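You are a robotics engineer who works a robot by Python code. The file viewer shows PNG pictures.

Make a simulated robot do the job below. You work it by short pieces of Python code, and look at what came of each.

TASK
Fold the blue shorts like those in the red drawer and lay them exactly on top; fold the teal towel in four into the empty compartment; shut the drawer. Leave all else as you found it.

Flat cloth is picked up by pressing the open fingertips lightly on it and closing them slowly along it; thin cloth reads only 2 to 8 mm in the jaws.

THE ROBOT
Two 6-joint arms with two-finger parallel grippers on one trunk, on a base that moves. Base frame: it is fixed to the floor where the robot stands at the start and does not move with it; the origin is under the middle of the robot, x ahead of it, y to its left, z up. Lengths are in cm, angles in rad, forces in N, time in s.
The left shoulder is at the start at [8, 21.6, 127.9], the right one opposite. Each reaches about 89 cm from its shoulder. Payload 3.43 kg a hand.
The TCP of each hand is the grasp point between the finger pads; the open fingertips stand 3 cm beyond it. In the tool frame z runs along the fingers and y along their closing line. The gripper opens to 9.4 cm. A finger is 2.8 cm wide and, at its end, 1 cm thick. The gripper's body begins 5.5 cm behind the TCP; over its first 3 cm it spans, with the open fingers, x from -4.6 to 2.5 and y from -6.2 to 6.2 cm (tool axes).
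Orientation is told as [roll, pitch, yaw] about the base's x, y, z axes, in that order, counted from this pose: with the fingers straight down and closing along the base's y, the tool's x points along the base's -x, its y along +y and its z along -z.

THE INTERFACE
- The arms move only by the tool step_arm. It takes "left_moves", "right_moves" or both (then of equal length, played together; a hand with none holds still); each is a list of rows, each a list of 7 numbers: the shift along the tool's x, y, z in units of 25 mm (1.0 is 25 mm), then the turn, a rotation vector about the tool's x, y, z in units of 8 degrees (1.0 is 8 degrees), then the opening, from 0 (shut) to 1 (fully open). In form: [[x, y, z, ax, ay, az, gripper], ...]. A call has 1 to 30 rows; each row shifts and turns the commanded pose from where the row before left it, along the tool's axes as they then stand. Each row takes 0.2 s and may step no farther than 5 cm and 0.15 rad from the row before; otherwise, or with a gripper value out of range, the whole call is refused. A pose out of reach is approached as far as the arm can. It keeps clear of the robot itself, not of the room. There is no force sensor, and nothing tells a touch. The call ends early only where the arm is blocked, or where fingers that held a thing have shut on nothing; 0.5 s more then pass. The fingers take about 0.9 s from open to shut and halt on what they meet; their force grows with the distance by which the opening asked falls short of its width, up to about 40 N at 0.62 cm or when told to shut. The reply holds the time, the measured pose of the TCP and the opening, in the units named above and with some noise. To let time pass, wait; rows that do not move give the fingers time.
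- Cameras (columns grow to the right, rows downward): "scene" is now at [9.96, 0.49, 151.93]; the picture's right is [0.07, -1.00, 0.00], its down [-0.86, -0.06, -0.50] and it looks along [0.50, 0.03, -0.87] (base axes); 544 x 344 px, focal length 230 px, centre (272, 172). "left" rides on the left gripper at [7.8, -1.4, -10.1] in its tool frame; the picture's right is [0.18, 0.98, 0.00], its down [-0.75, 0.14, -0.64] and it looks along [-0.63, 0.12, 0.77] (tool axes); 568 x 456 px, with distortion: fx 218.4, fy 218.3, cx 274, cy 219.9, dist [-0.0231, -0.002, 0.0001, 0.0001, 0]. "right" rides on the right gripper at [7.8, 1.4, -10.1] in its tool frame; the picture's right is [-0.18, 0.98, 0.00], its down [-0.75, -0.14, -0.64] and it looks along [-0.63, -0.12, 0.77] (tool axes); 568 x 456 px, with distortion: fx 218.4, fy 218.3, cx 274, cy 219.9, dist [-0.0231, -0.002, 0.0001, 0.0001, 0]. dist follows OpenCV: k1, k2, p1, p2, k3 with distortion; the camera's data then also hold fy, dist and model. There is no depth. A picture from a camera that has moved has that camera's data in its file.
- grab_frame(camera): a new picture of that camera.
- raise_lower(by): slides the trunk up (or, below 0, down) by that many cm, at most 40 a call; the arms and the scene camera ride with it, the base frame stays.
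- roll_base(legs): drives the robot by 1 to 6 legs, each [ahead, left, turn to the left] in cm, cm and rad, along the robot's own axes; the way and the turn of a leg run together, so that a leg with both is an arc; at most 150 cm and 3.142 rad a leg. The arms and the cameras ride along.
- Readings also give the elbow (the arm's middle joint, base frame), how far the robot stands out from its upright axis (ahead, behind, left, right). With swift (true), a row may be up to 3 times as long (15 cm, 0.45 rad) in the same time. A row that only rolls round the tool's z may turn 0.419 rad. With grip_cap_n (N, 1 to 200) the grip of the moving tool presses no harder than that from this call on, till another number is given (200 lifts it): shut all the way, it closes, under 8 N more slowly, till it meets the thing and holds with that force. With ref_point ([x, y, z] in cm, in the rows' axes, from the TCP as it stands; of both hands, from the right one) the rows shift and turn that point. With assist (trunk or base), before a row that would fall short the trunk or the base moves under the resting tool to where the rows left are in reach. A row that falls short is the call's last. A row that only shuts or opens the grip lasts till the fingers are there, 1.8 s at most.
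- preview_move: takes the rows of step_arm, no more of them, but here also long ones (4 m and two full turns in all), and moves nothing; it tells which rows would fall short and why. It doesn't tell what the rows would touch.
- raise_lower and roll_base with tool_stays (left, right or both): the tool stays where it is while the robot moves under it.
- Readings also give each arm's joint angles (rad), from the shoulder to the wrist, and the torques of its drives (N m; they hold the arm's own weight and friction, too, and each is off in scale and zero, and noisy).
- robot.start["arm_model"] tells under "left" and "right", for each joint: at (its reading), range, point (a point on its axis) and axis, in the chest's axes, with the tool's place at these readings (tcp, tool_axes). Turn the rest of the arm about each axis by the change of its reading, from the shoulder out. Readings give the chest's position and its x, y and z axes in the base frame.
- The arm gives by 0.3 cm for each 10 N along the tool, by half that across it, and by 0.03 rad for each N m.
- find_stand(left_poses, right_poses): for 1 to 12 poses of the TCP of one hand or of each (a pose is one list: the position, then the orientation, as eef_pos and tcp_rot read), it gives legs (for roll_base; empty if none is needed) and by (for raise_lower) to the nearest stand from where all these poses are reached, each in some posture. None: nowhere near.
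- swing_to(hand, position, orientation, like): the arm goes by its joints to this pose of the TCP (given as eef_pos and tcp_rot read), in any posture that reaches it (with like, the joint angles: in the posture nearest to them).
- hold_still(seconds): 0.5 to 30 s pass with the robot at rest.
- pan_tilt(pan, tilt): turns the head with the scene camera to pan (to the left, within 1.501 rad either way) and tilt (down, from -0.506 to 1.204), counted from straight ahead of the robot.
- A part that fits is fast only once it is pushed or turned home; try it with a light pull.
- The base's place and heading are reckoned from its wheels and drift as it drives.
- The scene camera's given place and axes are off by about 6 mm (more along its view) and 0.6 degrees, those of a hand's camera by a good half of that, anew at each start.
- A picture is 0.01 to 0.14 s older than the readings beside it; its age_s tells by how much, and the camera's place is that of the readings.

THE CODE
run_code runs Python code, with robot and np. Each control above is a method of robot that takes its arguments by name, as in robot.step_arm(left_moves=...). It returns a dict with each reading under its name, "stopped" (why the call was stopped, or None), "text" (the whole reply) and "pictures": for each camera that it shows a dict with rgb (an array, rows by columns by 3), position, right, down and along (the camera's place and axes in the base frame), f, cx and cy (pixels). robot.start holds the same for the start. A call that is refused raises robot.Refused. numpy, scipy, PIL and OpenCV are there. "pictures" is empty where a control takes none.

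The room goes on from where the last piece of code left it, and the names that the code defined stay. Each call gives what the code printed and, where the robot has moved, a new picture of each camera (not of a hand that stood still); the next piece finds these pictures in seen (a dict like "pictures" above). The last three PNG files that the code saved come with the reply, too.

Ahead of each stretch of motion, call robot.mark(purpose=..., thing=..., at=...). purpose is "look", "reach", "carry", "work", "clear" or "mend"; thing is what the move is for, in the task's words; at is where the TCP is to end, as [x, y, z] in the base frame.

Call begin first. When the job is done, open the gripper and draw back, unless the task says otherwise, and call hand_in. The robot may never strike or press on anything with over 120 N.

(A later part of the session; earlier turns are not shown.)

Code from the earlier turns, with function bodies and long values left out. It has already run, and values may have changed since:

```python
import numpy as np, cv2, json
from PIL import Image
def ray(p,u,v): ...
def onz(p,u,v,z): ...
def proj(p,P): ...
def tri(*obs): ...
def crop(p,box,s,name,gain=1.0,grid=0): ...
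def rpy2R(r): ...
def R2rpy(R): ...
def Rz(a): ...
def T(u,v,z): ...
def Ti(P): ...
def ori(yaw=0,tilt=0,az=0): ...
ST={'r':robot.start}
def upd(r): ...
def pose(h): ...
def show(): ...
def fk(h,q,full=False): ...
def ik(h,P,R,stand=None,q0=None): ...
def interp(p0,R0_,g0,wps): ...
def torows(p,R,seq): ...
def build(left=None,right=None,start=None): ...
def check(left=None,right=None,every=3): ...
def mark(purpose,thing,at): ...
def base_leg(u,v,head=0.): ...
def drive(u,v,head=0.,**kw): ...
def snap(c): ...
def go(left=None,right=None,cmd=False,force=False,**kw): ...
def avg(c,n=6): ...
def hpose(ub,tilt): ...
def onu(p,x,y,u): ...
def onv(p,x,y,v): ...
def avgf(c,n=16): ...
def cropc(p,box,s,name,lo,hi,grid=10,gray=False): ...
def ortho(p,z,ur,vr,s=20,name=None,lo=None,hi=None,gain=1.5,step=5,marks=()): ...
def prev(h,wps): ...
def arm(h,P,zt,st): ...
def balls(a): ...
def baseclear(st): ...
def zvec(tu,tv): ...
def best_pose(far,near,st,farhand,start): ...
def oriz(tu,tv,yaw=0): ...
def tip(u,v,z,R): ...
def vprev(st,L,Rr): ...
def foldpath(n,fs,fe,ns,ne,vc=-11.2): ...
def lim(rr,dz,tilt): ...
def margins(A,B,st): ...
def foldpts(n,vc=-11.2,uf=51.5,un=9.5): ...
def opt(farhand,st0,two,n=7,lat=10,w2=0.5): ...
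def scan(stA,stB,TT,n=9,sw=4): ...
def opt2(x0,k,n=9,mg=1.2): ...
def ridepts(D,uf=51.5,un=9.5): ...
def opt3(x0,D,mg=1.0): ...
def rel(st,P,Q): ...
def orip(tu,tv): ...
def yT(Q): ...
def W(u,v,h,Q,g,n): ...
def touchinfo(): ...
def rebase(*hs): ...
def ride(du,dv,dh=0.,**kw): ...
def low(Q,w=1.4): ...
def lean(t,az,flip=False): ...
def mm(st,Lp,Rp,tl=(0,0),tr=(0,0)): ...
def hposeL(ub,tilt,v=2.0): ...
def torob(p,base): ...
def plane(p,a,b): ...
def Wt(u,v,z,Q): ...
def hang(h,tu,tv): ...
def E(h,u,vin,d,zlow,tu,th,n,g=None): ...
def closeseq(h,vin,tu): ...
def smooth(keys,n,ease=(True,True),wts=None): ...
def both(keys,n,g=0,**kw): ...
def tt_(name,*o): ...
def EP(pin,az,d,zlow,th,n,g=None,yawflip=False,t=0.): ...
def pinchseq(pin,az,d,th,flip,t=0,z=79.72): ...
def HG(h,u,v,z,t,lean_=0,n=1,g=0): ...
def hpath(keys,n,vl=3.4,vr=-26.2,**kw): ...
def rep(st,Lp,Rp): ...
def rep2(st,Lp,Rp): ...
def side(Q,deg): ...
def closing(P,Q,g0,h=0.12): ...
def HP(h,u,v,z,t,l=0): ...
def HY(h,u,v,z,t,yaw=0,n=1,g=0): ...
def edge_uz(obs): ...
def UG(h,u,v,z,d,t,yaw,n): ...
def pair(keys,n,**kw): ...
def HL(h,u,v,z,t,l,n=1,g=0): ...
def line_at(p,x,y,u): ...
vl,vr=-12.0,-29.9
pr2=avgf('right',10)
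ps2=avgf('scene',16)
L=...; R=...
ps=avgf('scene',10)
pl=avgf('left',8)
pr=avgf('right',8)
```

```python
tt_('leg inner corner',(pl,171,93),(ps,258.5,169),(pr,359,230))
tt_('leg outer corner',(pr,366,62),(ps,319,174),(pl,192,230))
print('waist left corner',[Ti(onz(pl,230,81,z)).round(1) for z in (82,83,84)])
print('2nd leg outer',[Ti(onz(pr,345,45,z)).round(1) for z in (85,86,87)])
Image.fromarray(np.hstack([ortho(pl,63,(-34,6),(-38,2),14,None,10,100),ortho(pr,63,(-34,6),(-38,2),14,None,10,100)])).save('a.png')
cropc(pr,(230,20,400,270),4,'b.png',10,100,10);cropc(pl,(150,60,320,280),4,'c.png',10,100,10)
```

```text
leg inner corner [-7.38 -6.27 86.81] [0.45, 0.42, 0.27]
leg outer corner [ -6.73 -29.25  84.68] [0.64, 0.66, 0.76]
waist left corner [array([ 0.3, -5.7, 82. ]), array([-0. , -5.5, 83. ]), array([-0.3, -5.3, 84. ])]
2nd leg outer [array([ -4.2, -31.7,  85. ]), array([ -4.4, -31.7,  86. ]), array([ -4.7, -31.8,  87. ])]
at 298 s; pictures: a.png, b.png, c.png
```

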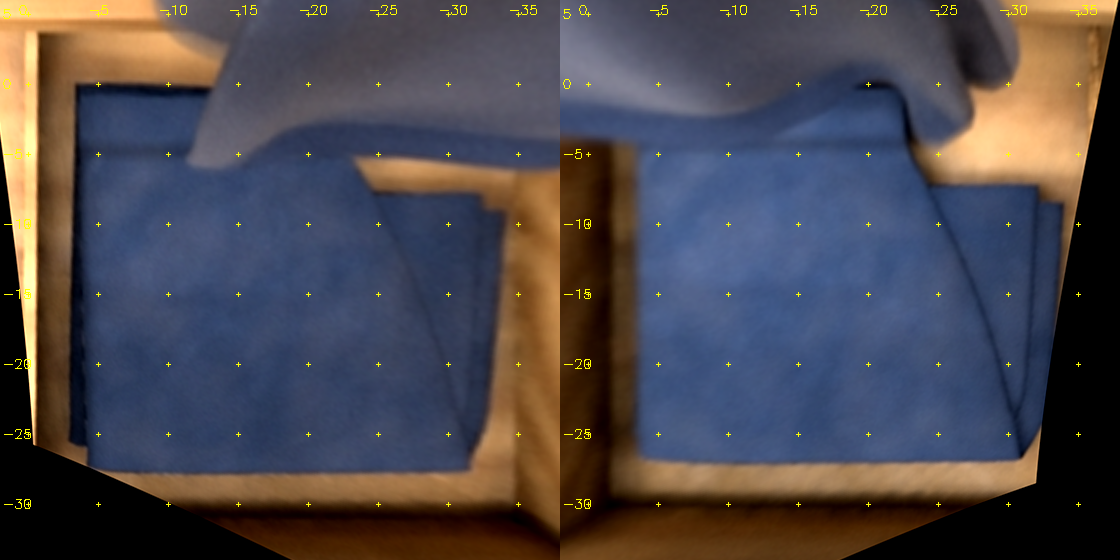

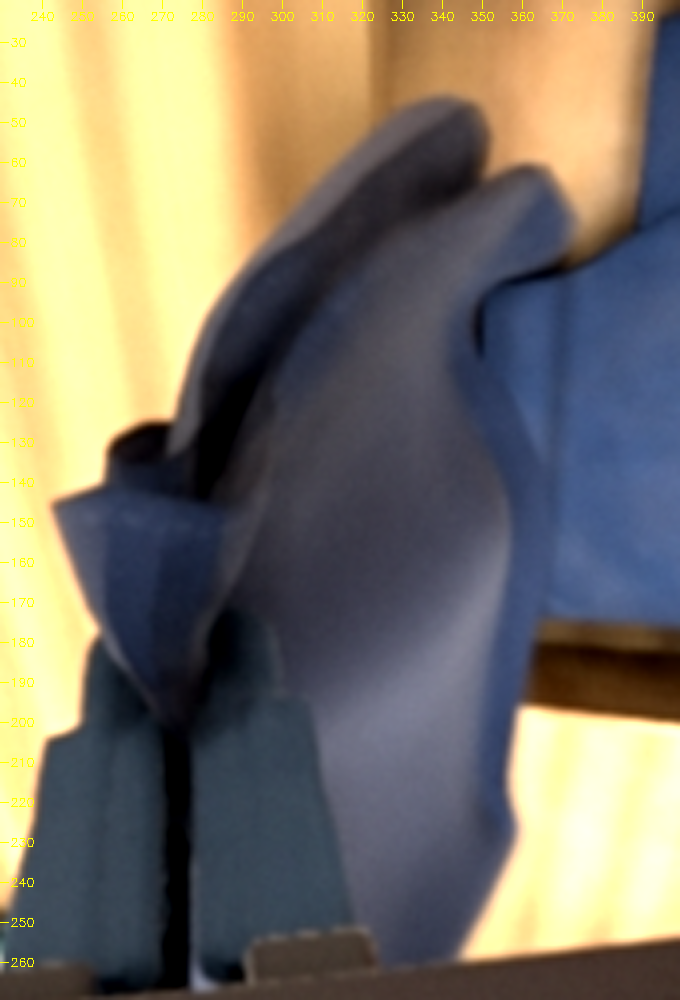

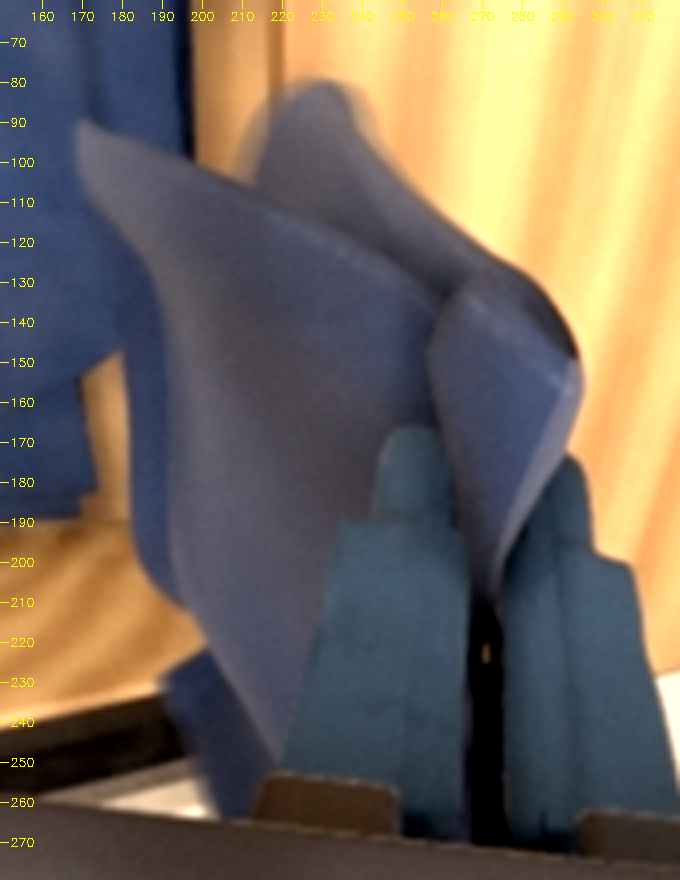

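```python
mark('carry','blue shorts',T(-10,-16.7,82))
vl,vr=-7.6,-25.6
L,R=pair([(-4,104,27,vl,vr,0,-3,0),(-6.3,102.5,25,vl,vr,0,-3,0),(-6.3,96,19,vl,vr,0,-3,0),(-4,90,15,vl,vr,0,-2,0),(-3.1,85.5,13,vl,vr,0,-2,0),(-3.5,83,12,vl,vr,0,-2,0),(-6.3,81.2,11,vl,vr,0,-2,0),(-9.7,79.2,10,vl,vr,0,-2,0)],20)
go(L,R,cmd=True)
ps=avgf('scene',10);pl=avgf('left',8);pr=avgf('right',8)
Image.fromarray(np.hstack([ortho(pl,63.5,(-32,8),(-38,2),14,None,10,100),ortho(pr,63.5,(-32,8),(-38,2),14,None,10,100)])).save('b.png');cropc(ps,(225,130,365,250),6,'a.png',10,110)
```

```text
t 302.5 stopped None base [-8.78, -25.87, 0.207] baseT [-59.82 -14.7  136.1 ] out [54.0, 40.0, 38.0, 38.0]
  left T [-10.18  -7.57  82.09] z [ 0.17 -0.01 -0.98] y [ 0.98 -0.04  0.18] w 0.87 elb [-43.73   3.87 100.7 ] q [-0.36, 0.14, 0.0, 1.595, -0.051, -1.566, -1.257] tq [1.49, 10.34, -0.31, 7.48, -0.64, 0.24, -0.03]
  right T [-10.16 -25.56  82.13] z [ 0.17  0.   -0.98] y [-0.98 -0.   -0.17] w 0.84 elb [-44.47 -34.19 100.5 ] q [-0.272, 0.11, 0.0, 1.635, -0.047, -1.576, -1.302] tq [0.73, 12.23, 0.17, 7.04, -0.5, -0.03, 0.04]
at 303 s; pictures: scene, right, left, b.png, a.png
```

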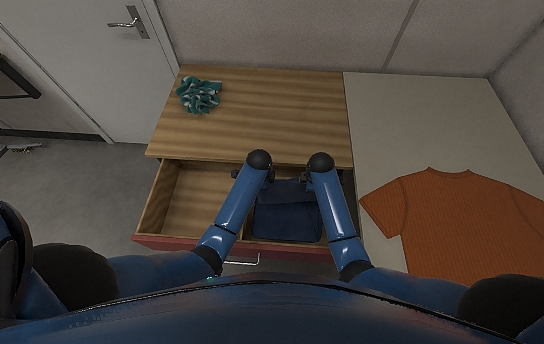

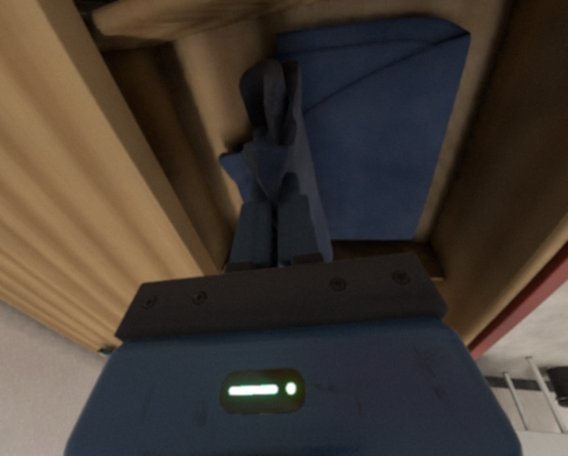

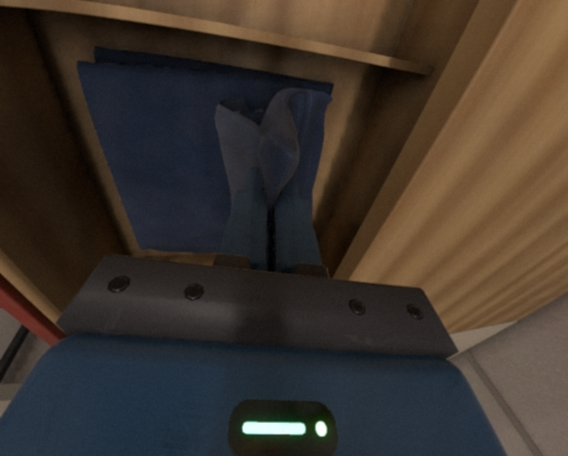

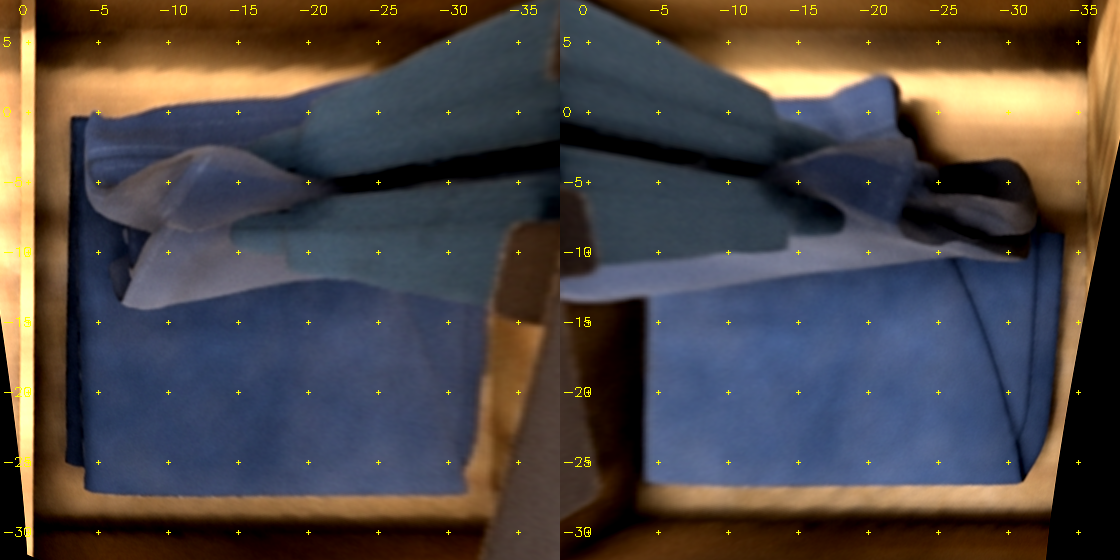

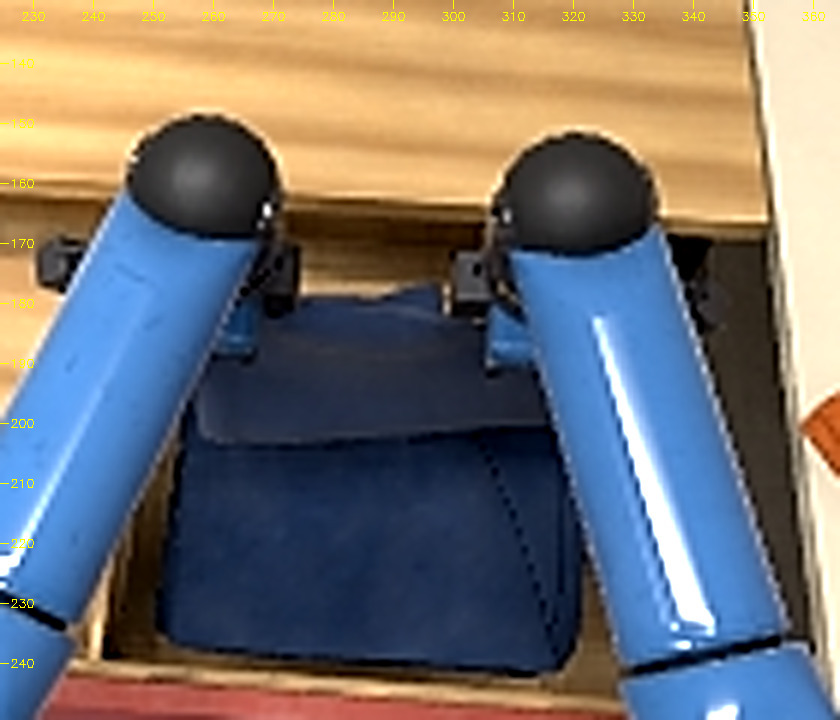

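```python
cropc(pl,(195,70,345,230),6,'a.png',8,80,10);cropc(pr,(205,40,345,200),6,'b.png',8,80,10)
tt_('leg inner corner',(pl,216,105),(ps,258.5,203.5),(pr,332,250))
tt_('waist left',(pl,331,97),(ps,258.5,180))
tt_('waist right',(pr,220,156),(ps,297,177))
tt_('leg outer',(pr,298,62),(ps,317,200.5))
```

```text
leg inner corner [-13.42  -5.82  67.82] [0.33, 0.43, 0.22]
waist left [-0.7  -4.25 65.45] [0.3, 0.3]
waist right [  2.14 -22.2   64.81] [0.64, 0.64]
leg outer [-10.65 -31.1   68.87] [0.65, 0.65]
at 303 s; pictures: a.png, b.png
```

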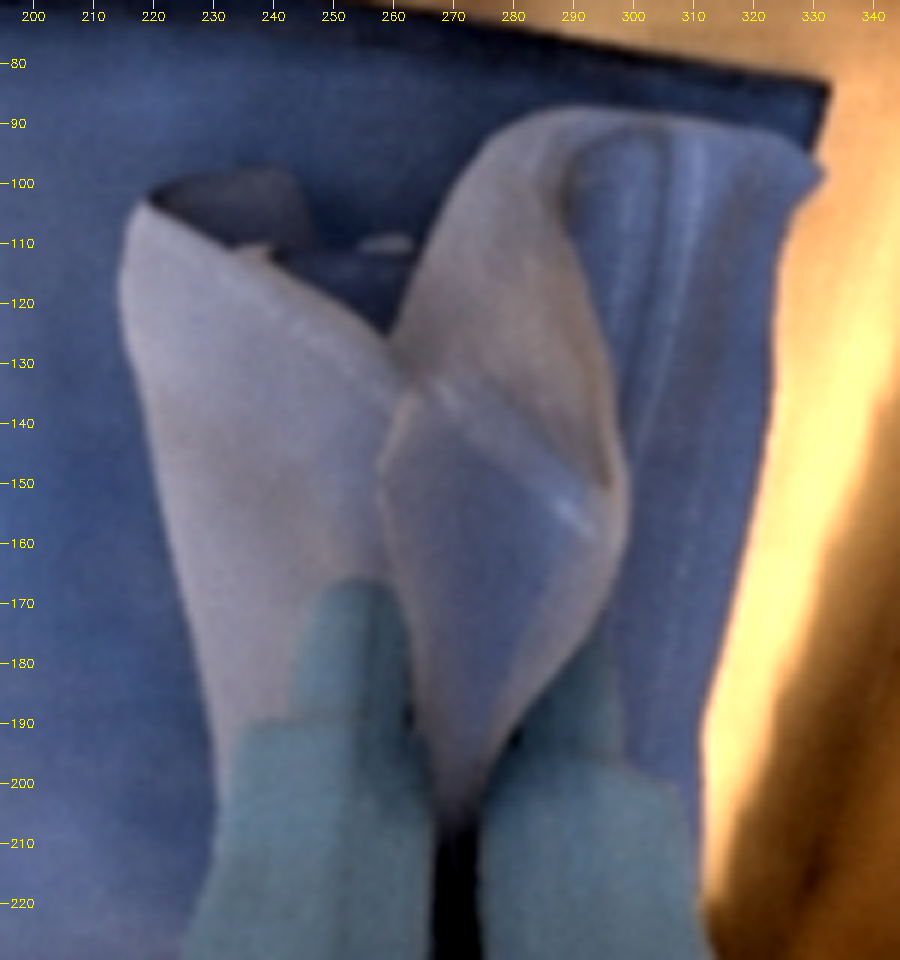

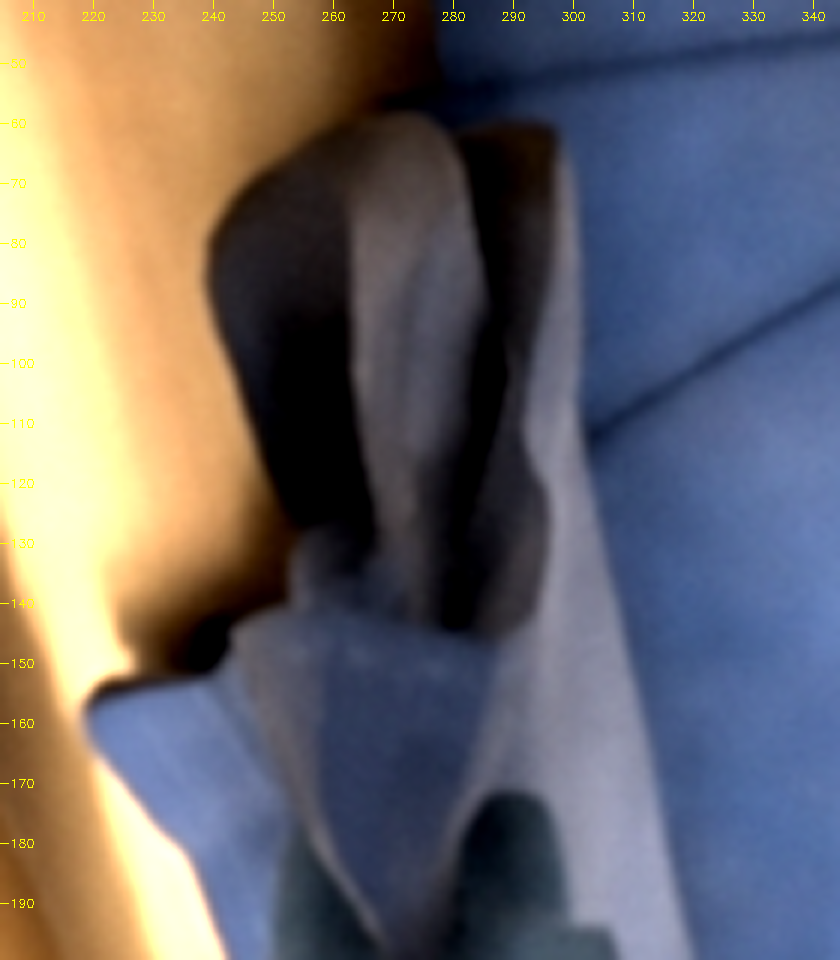

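```python
mark('carry','blue shorts',T(-22.3,-16.5,70.5))
L,R=pair([(-9.7,79.2,10,vl,vr,0,-2,0),(-15,75.8,10,vl,vr,0,-2,0),(-19.3,71.8,10,vl+.1,vr+.1,0,-2,0),(-21.5,68.8,9,vl+.1,vr+.1,0,-2,0),(-21.9,67.6,8,vl+.1,vr+.1,0,-2,0)],11)
go(L,R,cmd=True)
ps=avgf('scene',10);pl=avgf('left',8);pr=avgf('right',8)
cropc(ps,(225,150,365,260),7,'a.png',10,110)
Image.fromarray(np.hstack([pl['rgb'],pr['rgb']])*2 if False else np.clip(np.hstack([pl['f32'],pr['f32']])*1.8,0,255).astype(np.uint8)).save('b.png')
```

```text
t 305.4 stopped None base [-8.78, -25.87, 0.207] baseT [-59.84 -14.68 136.1 ] out [42.0, 40.0, 38.0, 38.0]
  left T [-22.26  -7.5   70.5 ] z [ 0.14 -0.01 -0.99] y [ 0.99 -0.04  0.14] w 0.87 elb [-52.35   7.11  99.7 ] q [-0.492, -0.115, 0.0, 1.52, -0.065, -1.274, -1.105] tq [1.14, 5.36, -0.09, 6.64, -0.27, -0.04, -0.02]
  right T [-22.25 -25.43  70.6 ] z [ 0.14 -0.   -0.99] y [-0.99  0.   -0.14] w 0.81 elb [-53.64 -36.96  99.7 ] q [-0.382, -0.154, 0.0, 1.562, -0.054, -1.279, -1.175] tq [0.25, 5.94, -0.07, 6.64, -0.29, -0.18, -0.02]
at 307 s; pictures: scene, right, left, a.png, b.png
```

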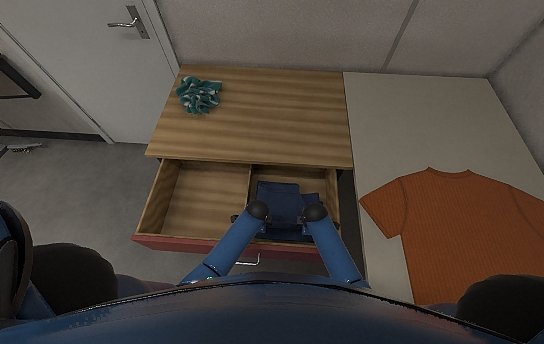

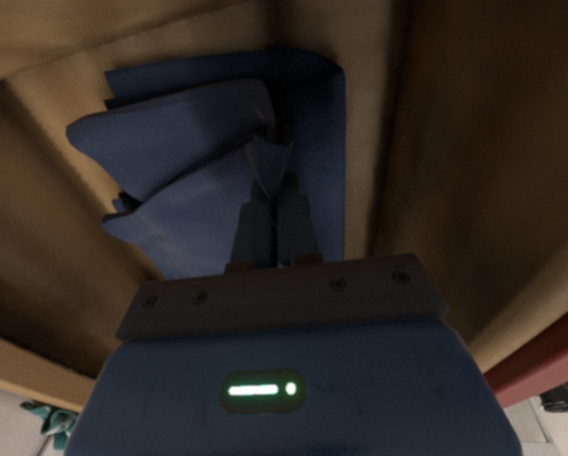

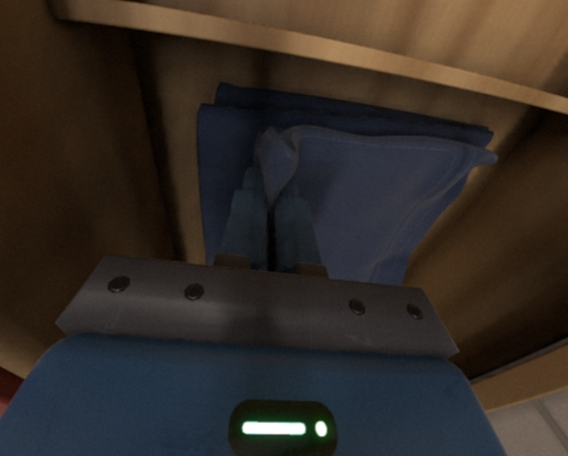

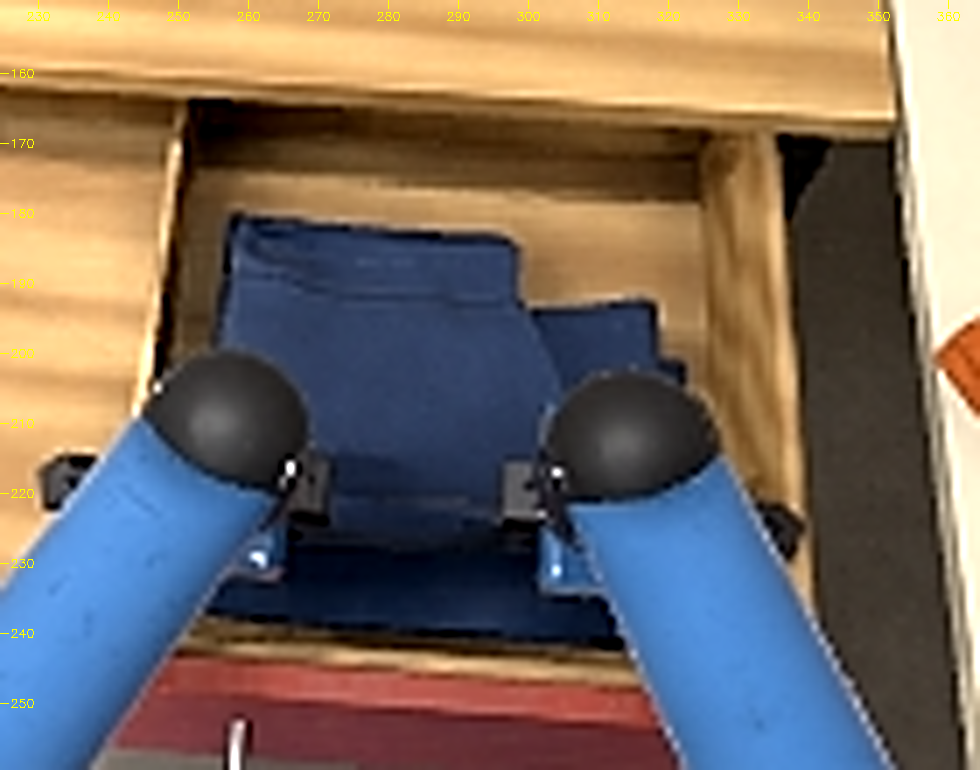

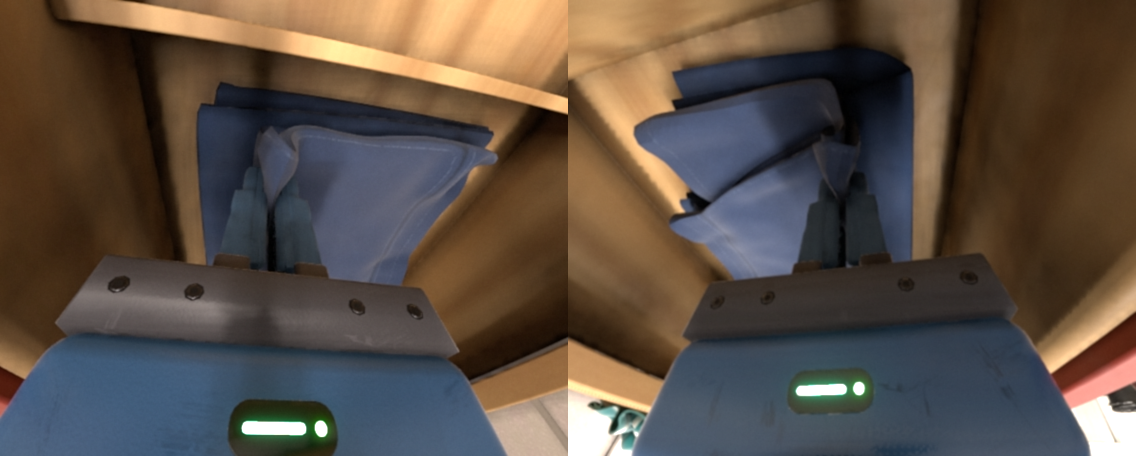

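```python
mark('clear','blue shorts',T(-23,-16.5,86))
def P2(u,z,t,n,g): return HY('left',u,vl+.1,z,t,0,n,g),HY('right',u,vr+.1,z,t,0,n,g)
seq=[P2(-22.6,67.5,4,2,0.2),P2(-23.5,67.5,-3,2,0.38),P2(-26,68.0,-16,3,0.38),P2(-25.5,73,-12,3,0.38),P2(-21,82,5,4,0.38)]
L=[s[0] for s in seq];R=[s[1] for s in seq]
go(L,R,cmd=True)
ps=avgf('scene',10);pl=avgf('left',8);pr=avgf('right',8)
Image.fromarray(np.hstack([ortho(pl,65,(-33,7),(-38,2),14,None,10,100),ortho(pr,65,(-33,7),(-38,2),14,None,10,100)])).save('a.png')
Image.fromarray(np.clip(np.hstack([pl['f32'],pr['f32']])*1.8,0,255).astype(np.uint8)).save('b.png')
```

```text
t 310.2 stopped None base [-8.79, -25.87, 0.207] baseT [-59.87 -14.69 136.1 ] out [43.0, 40.0, 38.0, 38.0]
  left T [-21.25  -7.49  84.98] z [ 0.09 -0.   -1.  ] y [1.   0.   0.09] w 3.61 elb [-51.24   6.57  99.7 ] q [-0.463, -0.08, 0.0, 1.948, -0.037, -1.787, -1.119] tq [0.21, 7.18, -0.13, 6.7, -0.11, 0.32, 0.03]
  right T [-21.28 -25.49  85.02] z [ 0.09  0.   -1.  ] y [-1.    0.   -0.09] w 3.53 elb [-52.51 -36.48  99.7 ] q [-0.354, -0.122, 0.0, 1.991, -0.03, -1.785, -1.22] tq [-0.14, 7.1, 0.31, 6.5, 0.0, 0.16, 0.01]
at 310 s; pictures: scene, right, left, a.png, b.png
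```

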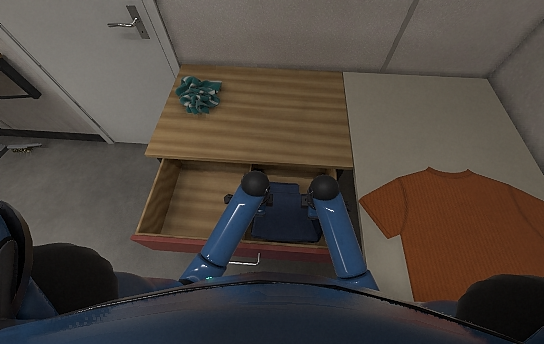

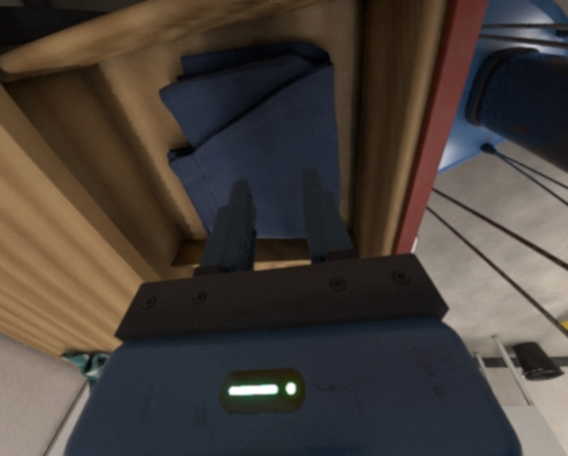

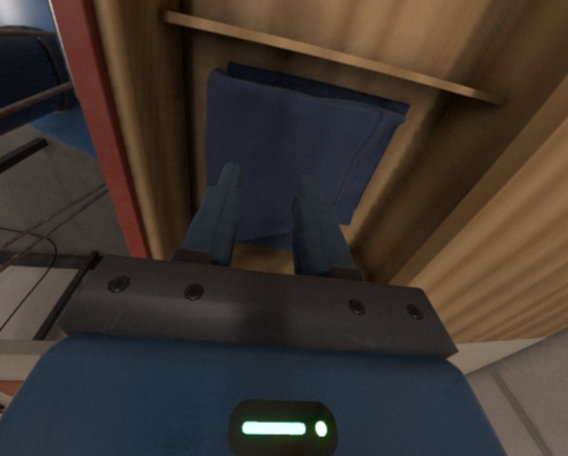

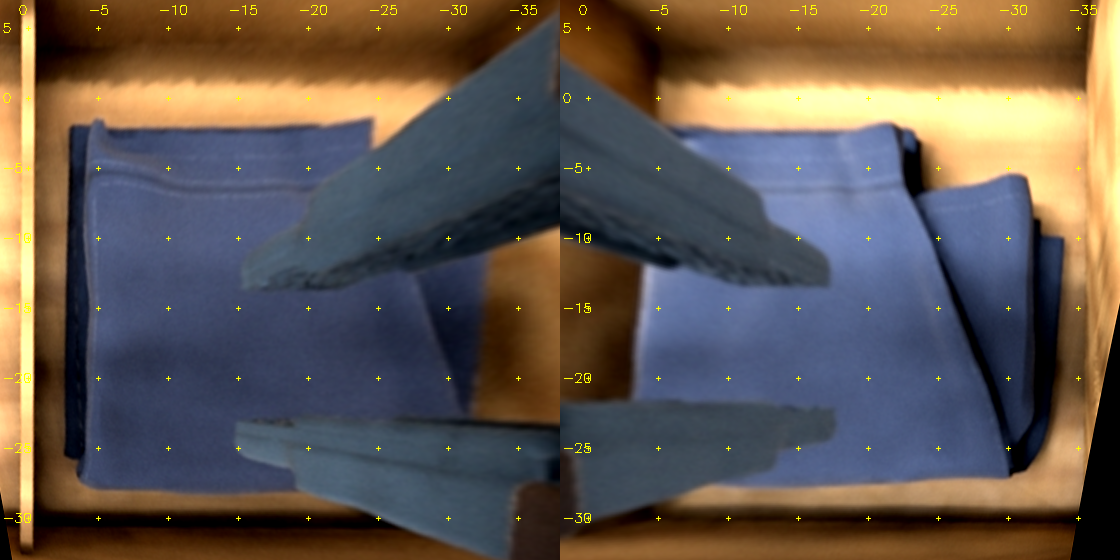

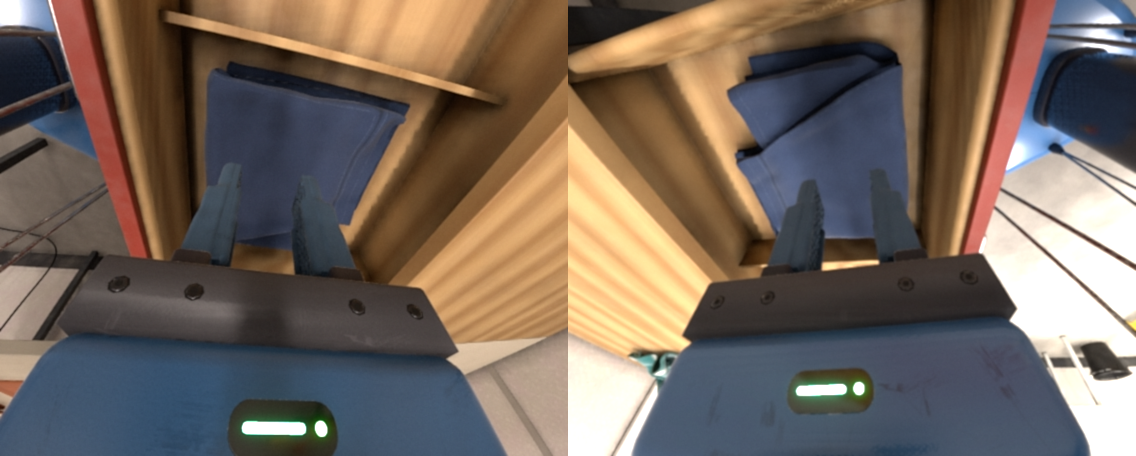

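```python
ps=avgf('scene',24)
ortho(ps,82,(15,55),(8,48),22,'a.png',10,150)
print(ST['r']['text'][:1500] if 'text' in ST['r'] else '')
crop(pl,(0,0,200,330),3,'b.png',1.6,20)
```

```text
t: 310.2
left_eef_pos: [27.44, -10.8, 84.98]
left_tcp_rot: [0.087, -0.004, -1.363]
left_gripper_width: 3.61
left_joint angles: [-0.463, -0.08, 0.0, 1.948, -0.037, -1.787, -1.119]
left_joint torques: [0.21, 7.18, -0.13, 6.7, -0.11, 0.32, 0.03]
left_elbow: [-4.8, -3.2, 99.7]
right_eef_pos: [31.11, -28.42, 85.02]
right_tcp_rot: [-0.087, -0.002, 1.775]
right_gripper_width: 3.53
right_joint angles: [-0.354, -0.122, 0.0, 1.991, -0.03, -1.785, -1.22]
right_joint torques: [-0.14, 7.1, 0.31, 6.5, 0.0, 0.16, 0.01]
right_elbow: [2.8, -45.6, 99.7]
left joints allow a turn about the tool's z of: [1.745, -4.014]
right joints allow a turn about the tool's z of: [4.189, -1.745]
trunk travel left (down, up): [-69.3, 14.7]
robot x, y, heading: [-8.79, -25.87, 0.207]
stands out: [43.0, 40.0, 38.0, 38.0]
chest position: [-8.88, -25.78, 136.1]
chest axes: [[0.9782, 0.2075, 0.0], [-0.2075, 0.9782, 0.0], [0.0, 0.0, 1.0]]
head pan, tilt: [0.07, 1.049]
at 310 s; pictures: a.png, b.png
```

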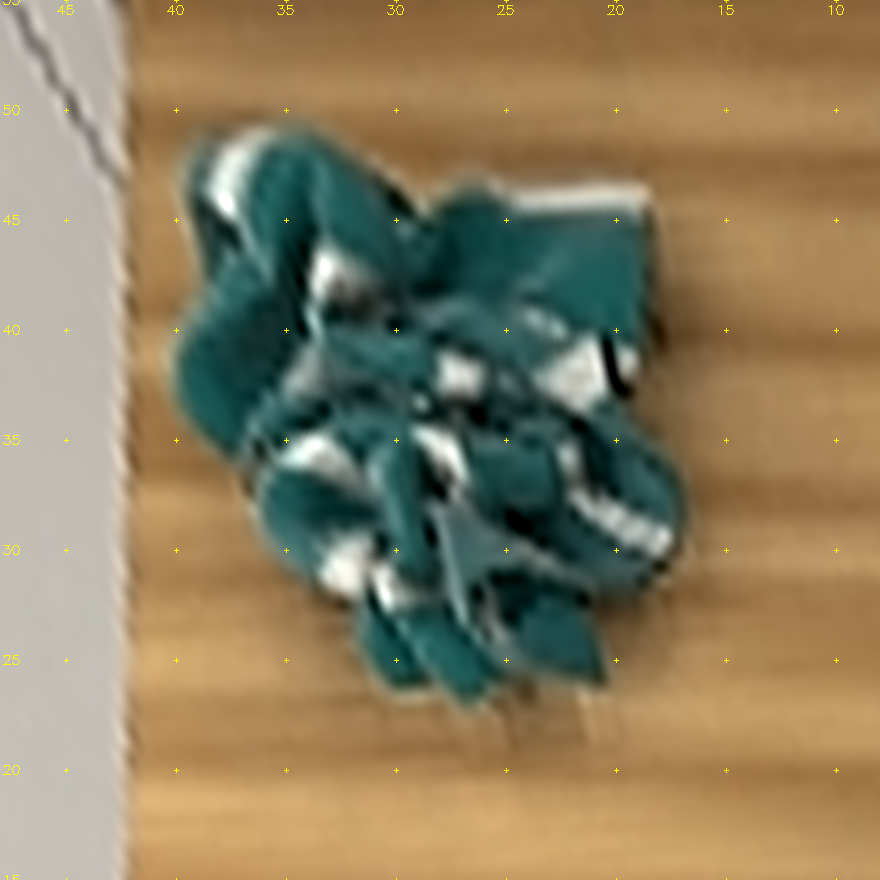

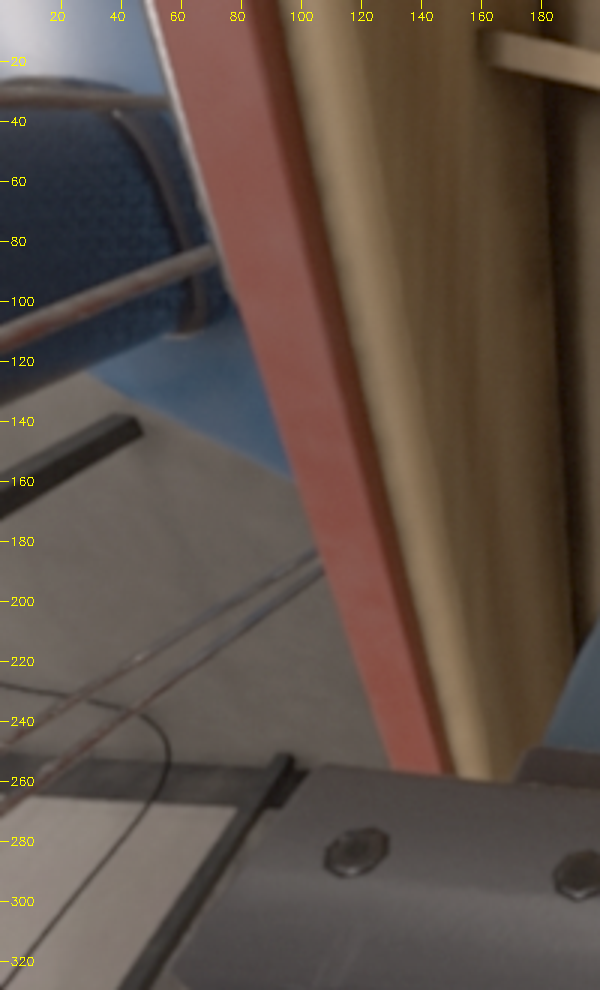

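```python
mark('reach','teal towel',T(19,17,99))
Qr=lean(27,14)
L=[HY('left',-16,-3,93,25,0,4,0.5),HY('left',-6,6,106,48,-8,8,0.6)]
R=[(tip(-13,-24,91,ori(68,14,4)),ori(68,14,4),0.5,4),(tip(10,-19.5,103.5,Qr),Qr,0.6,8)]
check(L,R,4)
go(L,R,cmd=True)
x,y,h=ST['r']['robot x, y, heading']
l1=base_leg(-55,14)
r=upd(robot.roll_base(legs=[l1,[4.5,8.0,0.]]));print(r['text'][:200])
r=upd(robot.raise_lower(by=-8));upd(robot.grab_frame(camera='scene'));rebase('left','right');show()
ps=avgf('scene',12);pr=avgf('right',12)
Image.fromarray(np.hstack([ortho(ps,82,(15,55),(8,48),16,None,10,150),ortho(pr,82,(15,55),(8,48),16,None,10,150)])).save('a.png')
ortho(ps,80,(-40,65),(-50,50),8,'b.png',10,150,step=10)
```

```text
left rows 12 max step 3.08 max turn 0.087
   3 [-17.27  -3.    95.72] err 0.00 q [-0.37 -0.12  2.28 -0.15 -1.75 -1.27] elb [-52.51   7.11  99.7 ] wr [-25.93  -3.   114.3 ]
   7 [-12.74   1.66 101.86] err 0.00 q [-0.16 -0.06  2.37 -0.05 -1.67 -1.5 ] elb [-50.56   6.67  99.72] wr [-24.9    2.62 118.34]
   11 [ -8.21   6.31 108.01] err 0.00 q [ 0.05  0.04  2.39  0.14 -1.6  -1.7 ] elb [-46.77   7.17 100.06] wr [-23.3    8.43 121.73]
right rows 12 max step 3.24 max turn 0.122
   3 [-13.72 -24.05  93.91] err 0.00 q [-0.34  0.07  2.05 -0.07 -1.89 -0.87] elb [-45.94 -34.13 100.23] wr [-18.68 -24.39 113.8 ]
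   7 [ -2.52 -21.94 100.04] err 0.00 q [-0.28  0.37  1.83 -0.01 -1.85 -0.44] elb [-36.07 -31.61 103.61] wr [ -9.34 -23.78 119.29]
   11 [  8.68 -19.83 106.17] err 0.00 q [-0.27  0.66  1.51 -0.01 -1.7   0.02] elb [-27.7  -29.6  109.66] wr [ -0.36 -22.08 124.44]
every row is in reach
t 314.2 stopped None base [-8.78, -25.87, 0.207] baseT [-59.83 -14.68 136.1 ] out [72.0, 40.0, 38.0, 38.0]
  left T [ -8.12   6.35 107.95] z [ 0.74 -0.1  -0.67] y [ 0.66 -0.09  0.74] w 5.6 elb [-46.82   7.18 100.  ] q [0.052, 0.04, 0.0, 2.389, 0.143, -1.599, -1.696] tq [0.34, 8.13, 0.02, 6.04, 0.04, 1.05, 0.02]
  right T [  8.63 -19.82 106.08] z [ 0.44  0.11 -0.89] y [-0.24  0.97  0.  ] w 5.74 elb [-27.78 -29.62 109.6 ] q [-0.267, 0.654, 0.0, 1.515, -0.01, -1.698, 0.021] tq [-0.14, 20.33, 0.01, 6.91, -0.02, 0.61, 0.04]
t: 317.5
left_eef_pos: [38.61, 43.95, 107.87]
left_tcp_rot: [0.839, -0.002, -1.499]
left_gripper_width: 5.6
left_joint angles: [0.052, 0.04, 0.0, 2.389, 0.145, -1.599, -1.698]
left_joint torques: [0.2
t 319.0 stopped None base [-7.84, 12.25, 0.208] baseT [-50.81  22.28 128.1 ] out [72.0, 40.0, 38.0, 35.0]
  left T [  0.82  43.53 100.04] z [ 0.74 -0.1  -0.67] y [ 0.66 -0.09  0.74] w 5.6 elb [-37.72  44.2   92.1 ] q [0.052, 0.042, 0.0, 2.391, 0.145, -1.602, -1.696] tq [0.17, 7.89, -0.12, 5.97, 0.02, 1.13, -0.02]
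  right T [17.7  17.44 98.17] z [ 0.44  0.11 -0.89] y [-0.25  0.97  0.  ] w 5.74 elb [-18.65   7.49 101.6 ] q [-0.267, 0.654, 0.0, 1.515, -0.01, -1.698, 0.021] tq [-0.19, 20.44, 0.03, 6.42, 0.01, 0.64, 0.0]
at 319 s; pictures: scene, right, left, a.png, b.png
```

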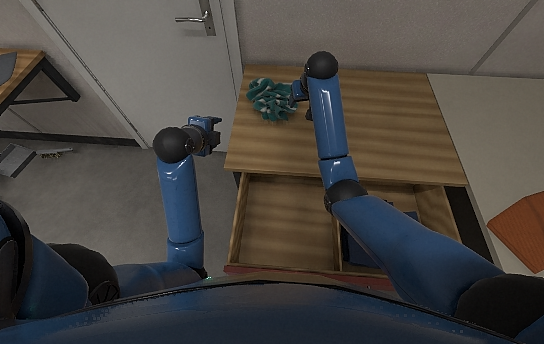

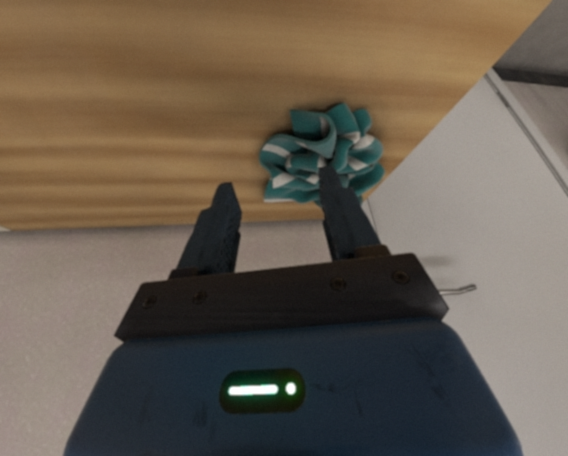

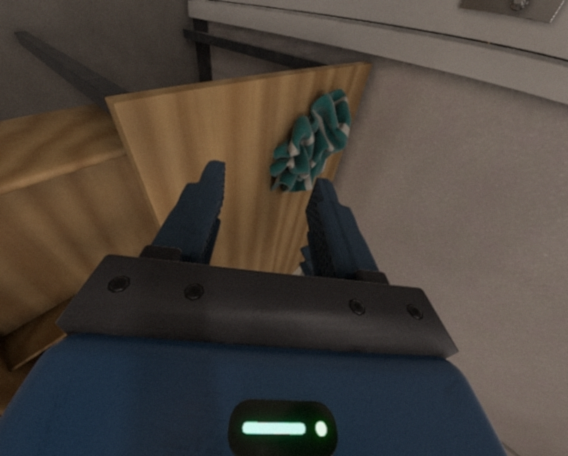

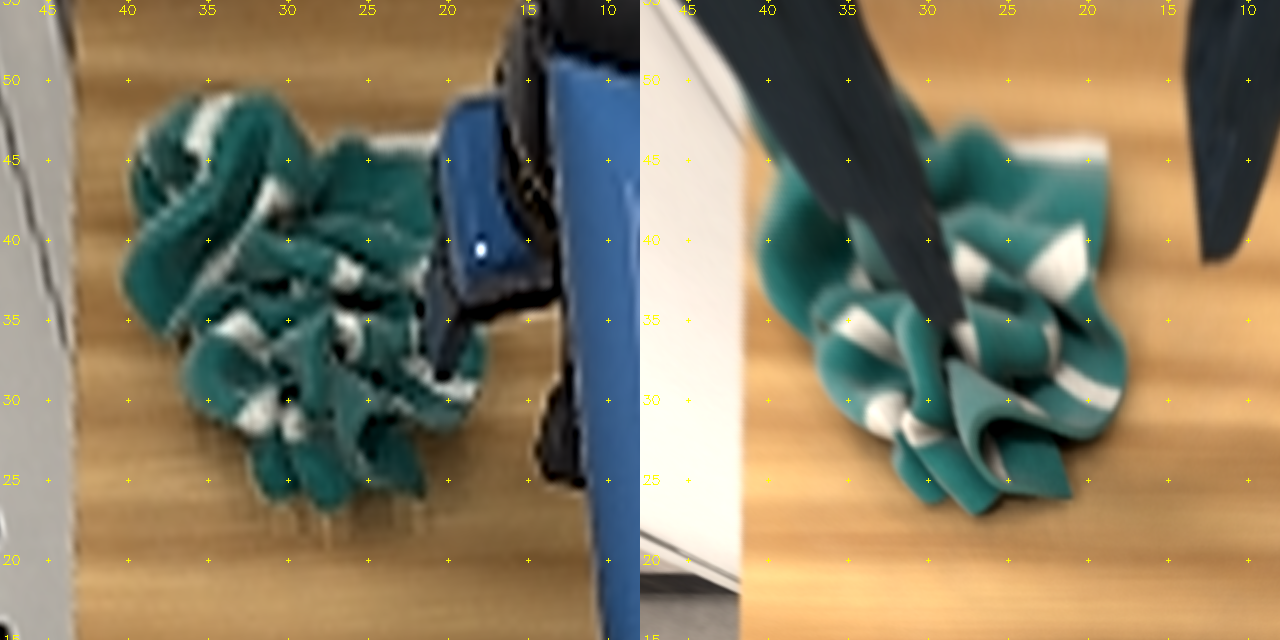

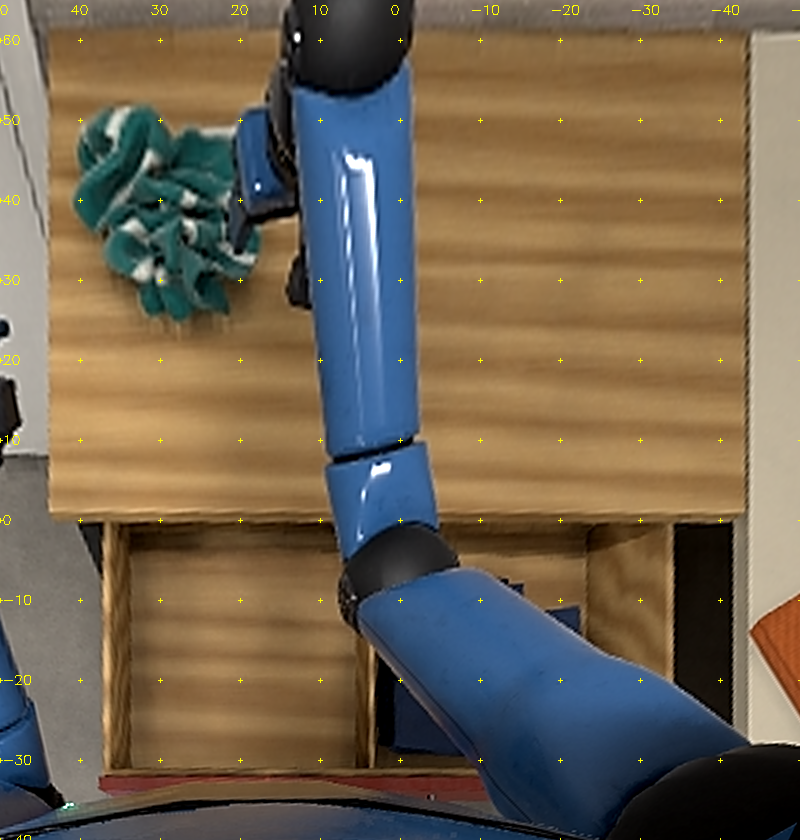

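```python
pr=avgf('right',24);pl=avgf('left',16)
cropc(pr,(250,90,395,215),8,'a.png',10,150,10);cropc(pl,(260,80,360,200),8,'b.png',5,120,10);cropc(ps,(240,70,310,130),14,'c.png',10,150,10)
```

```text
at 319 s; pictures: a.png, b.png, c.png
```

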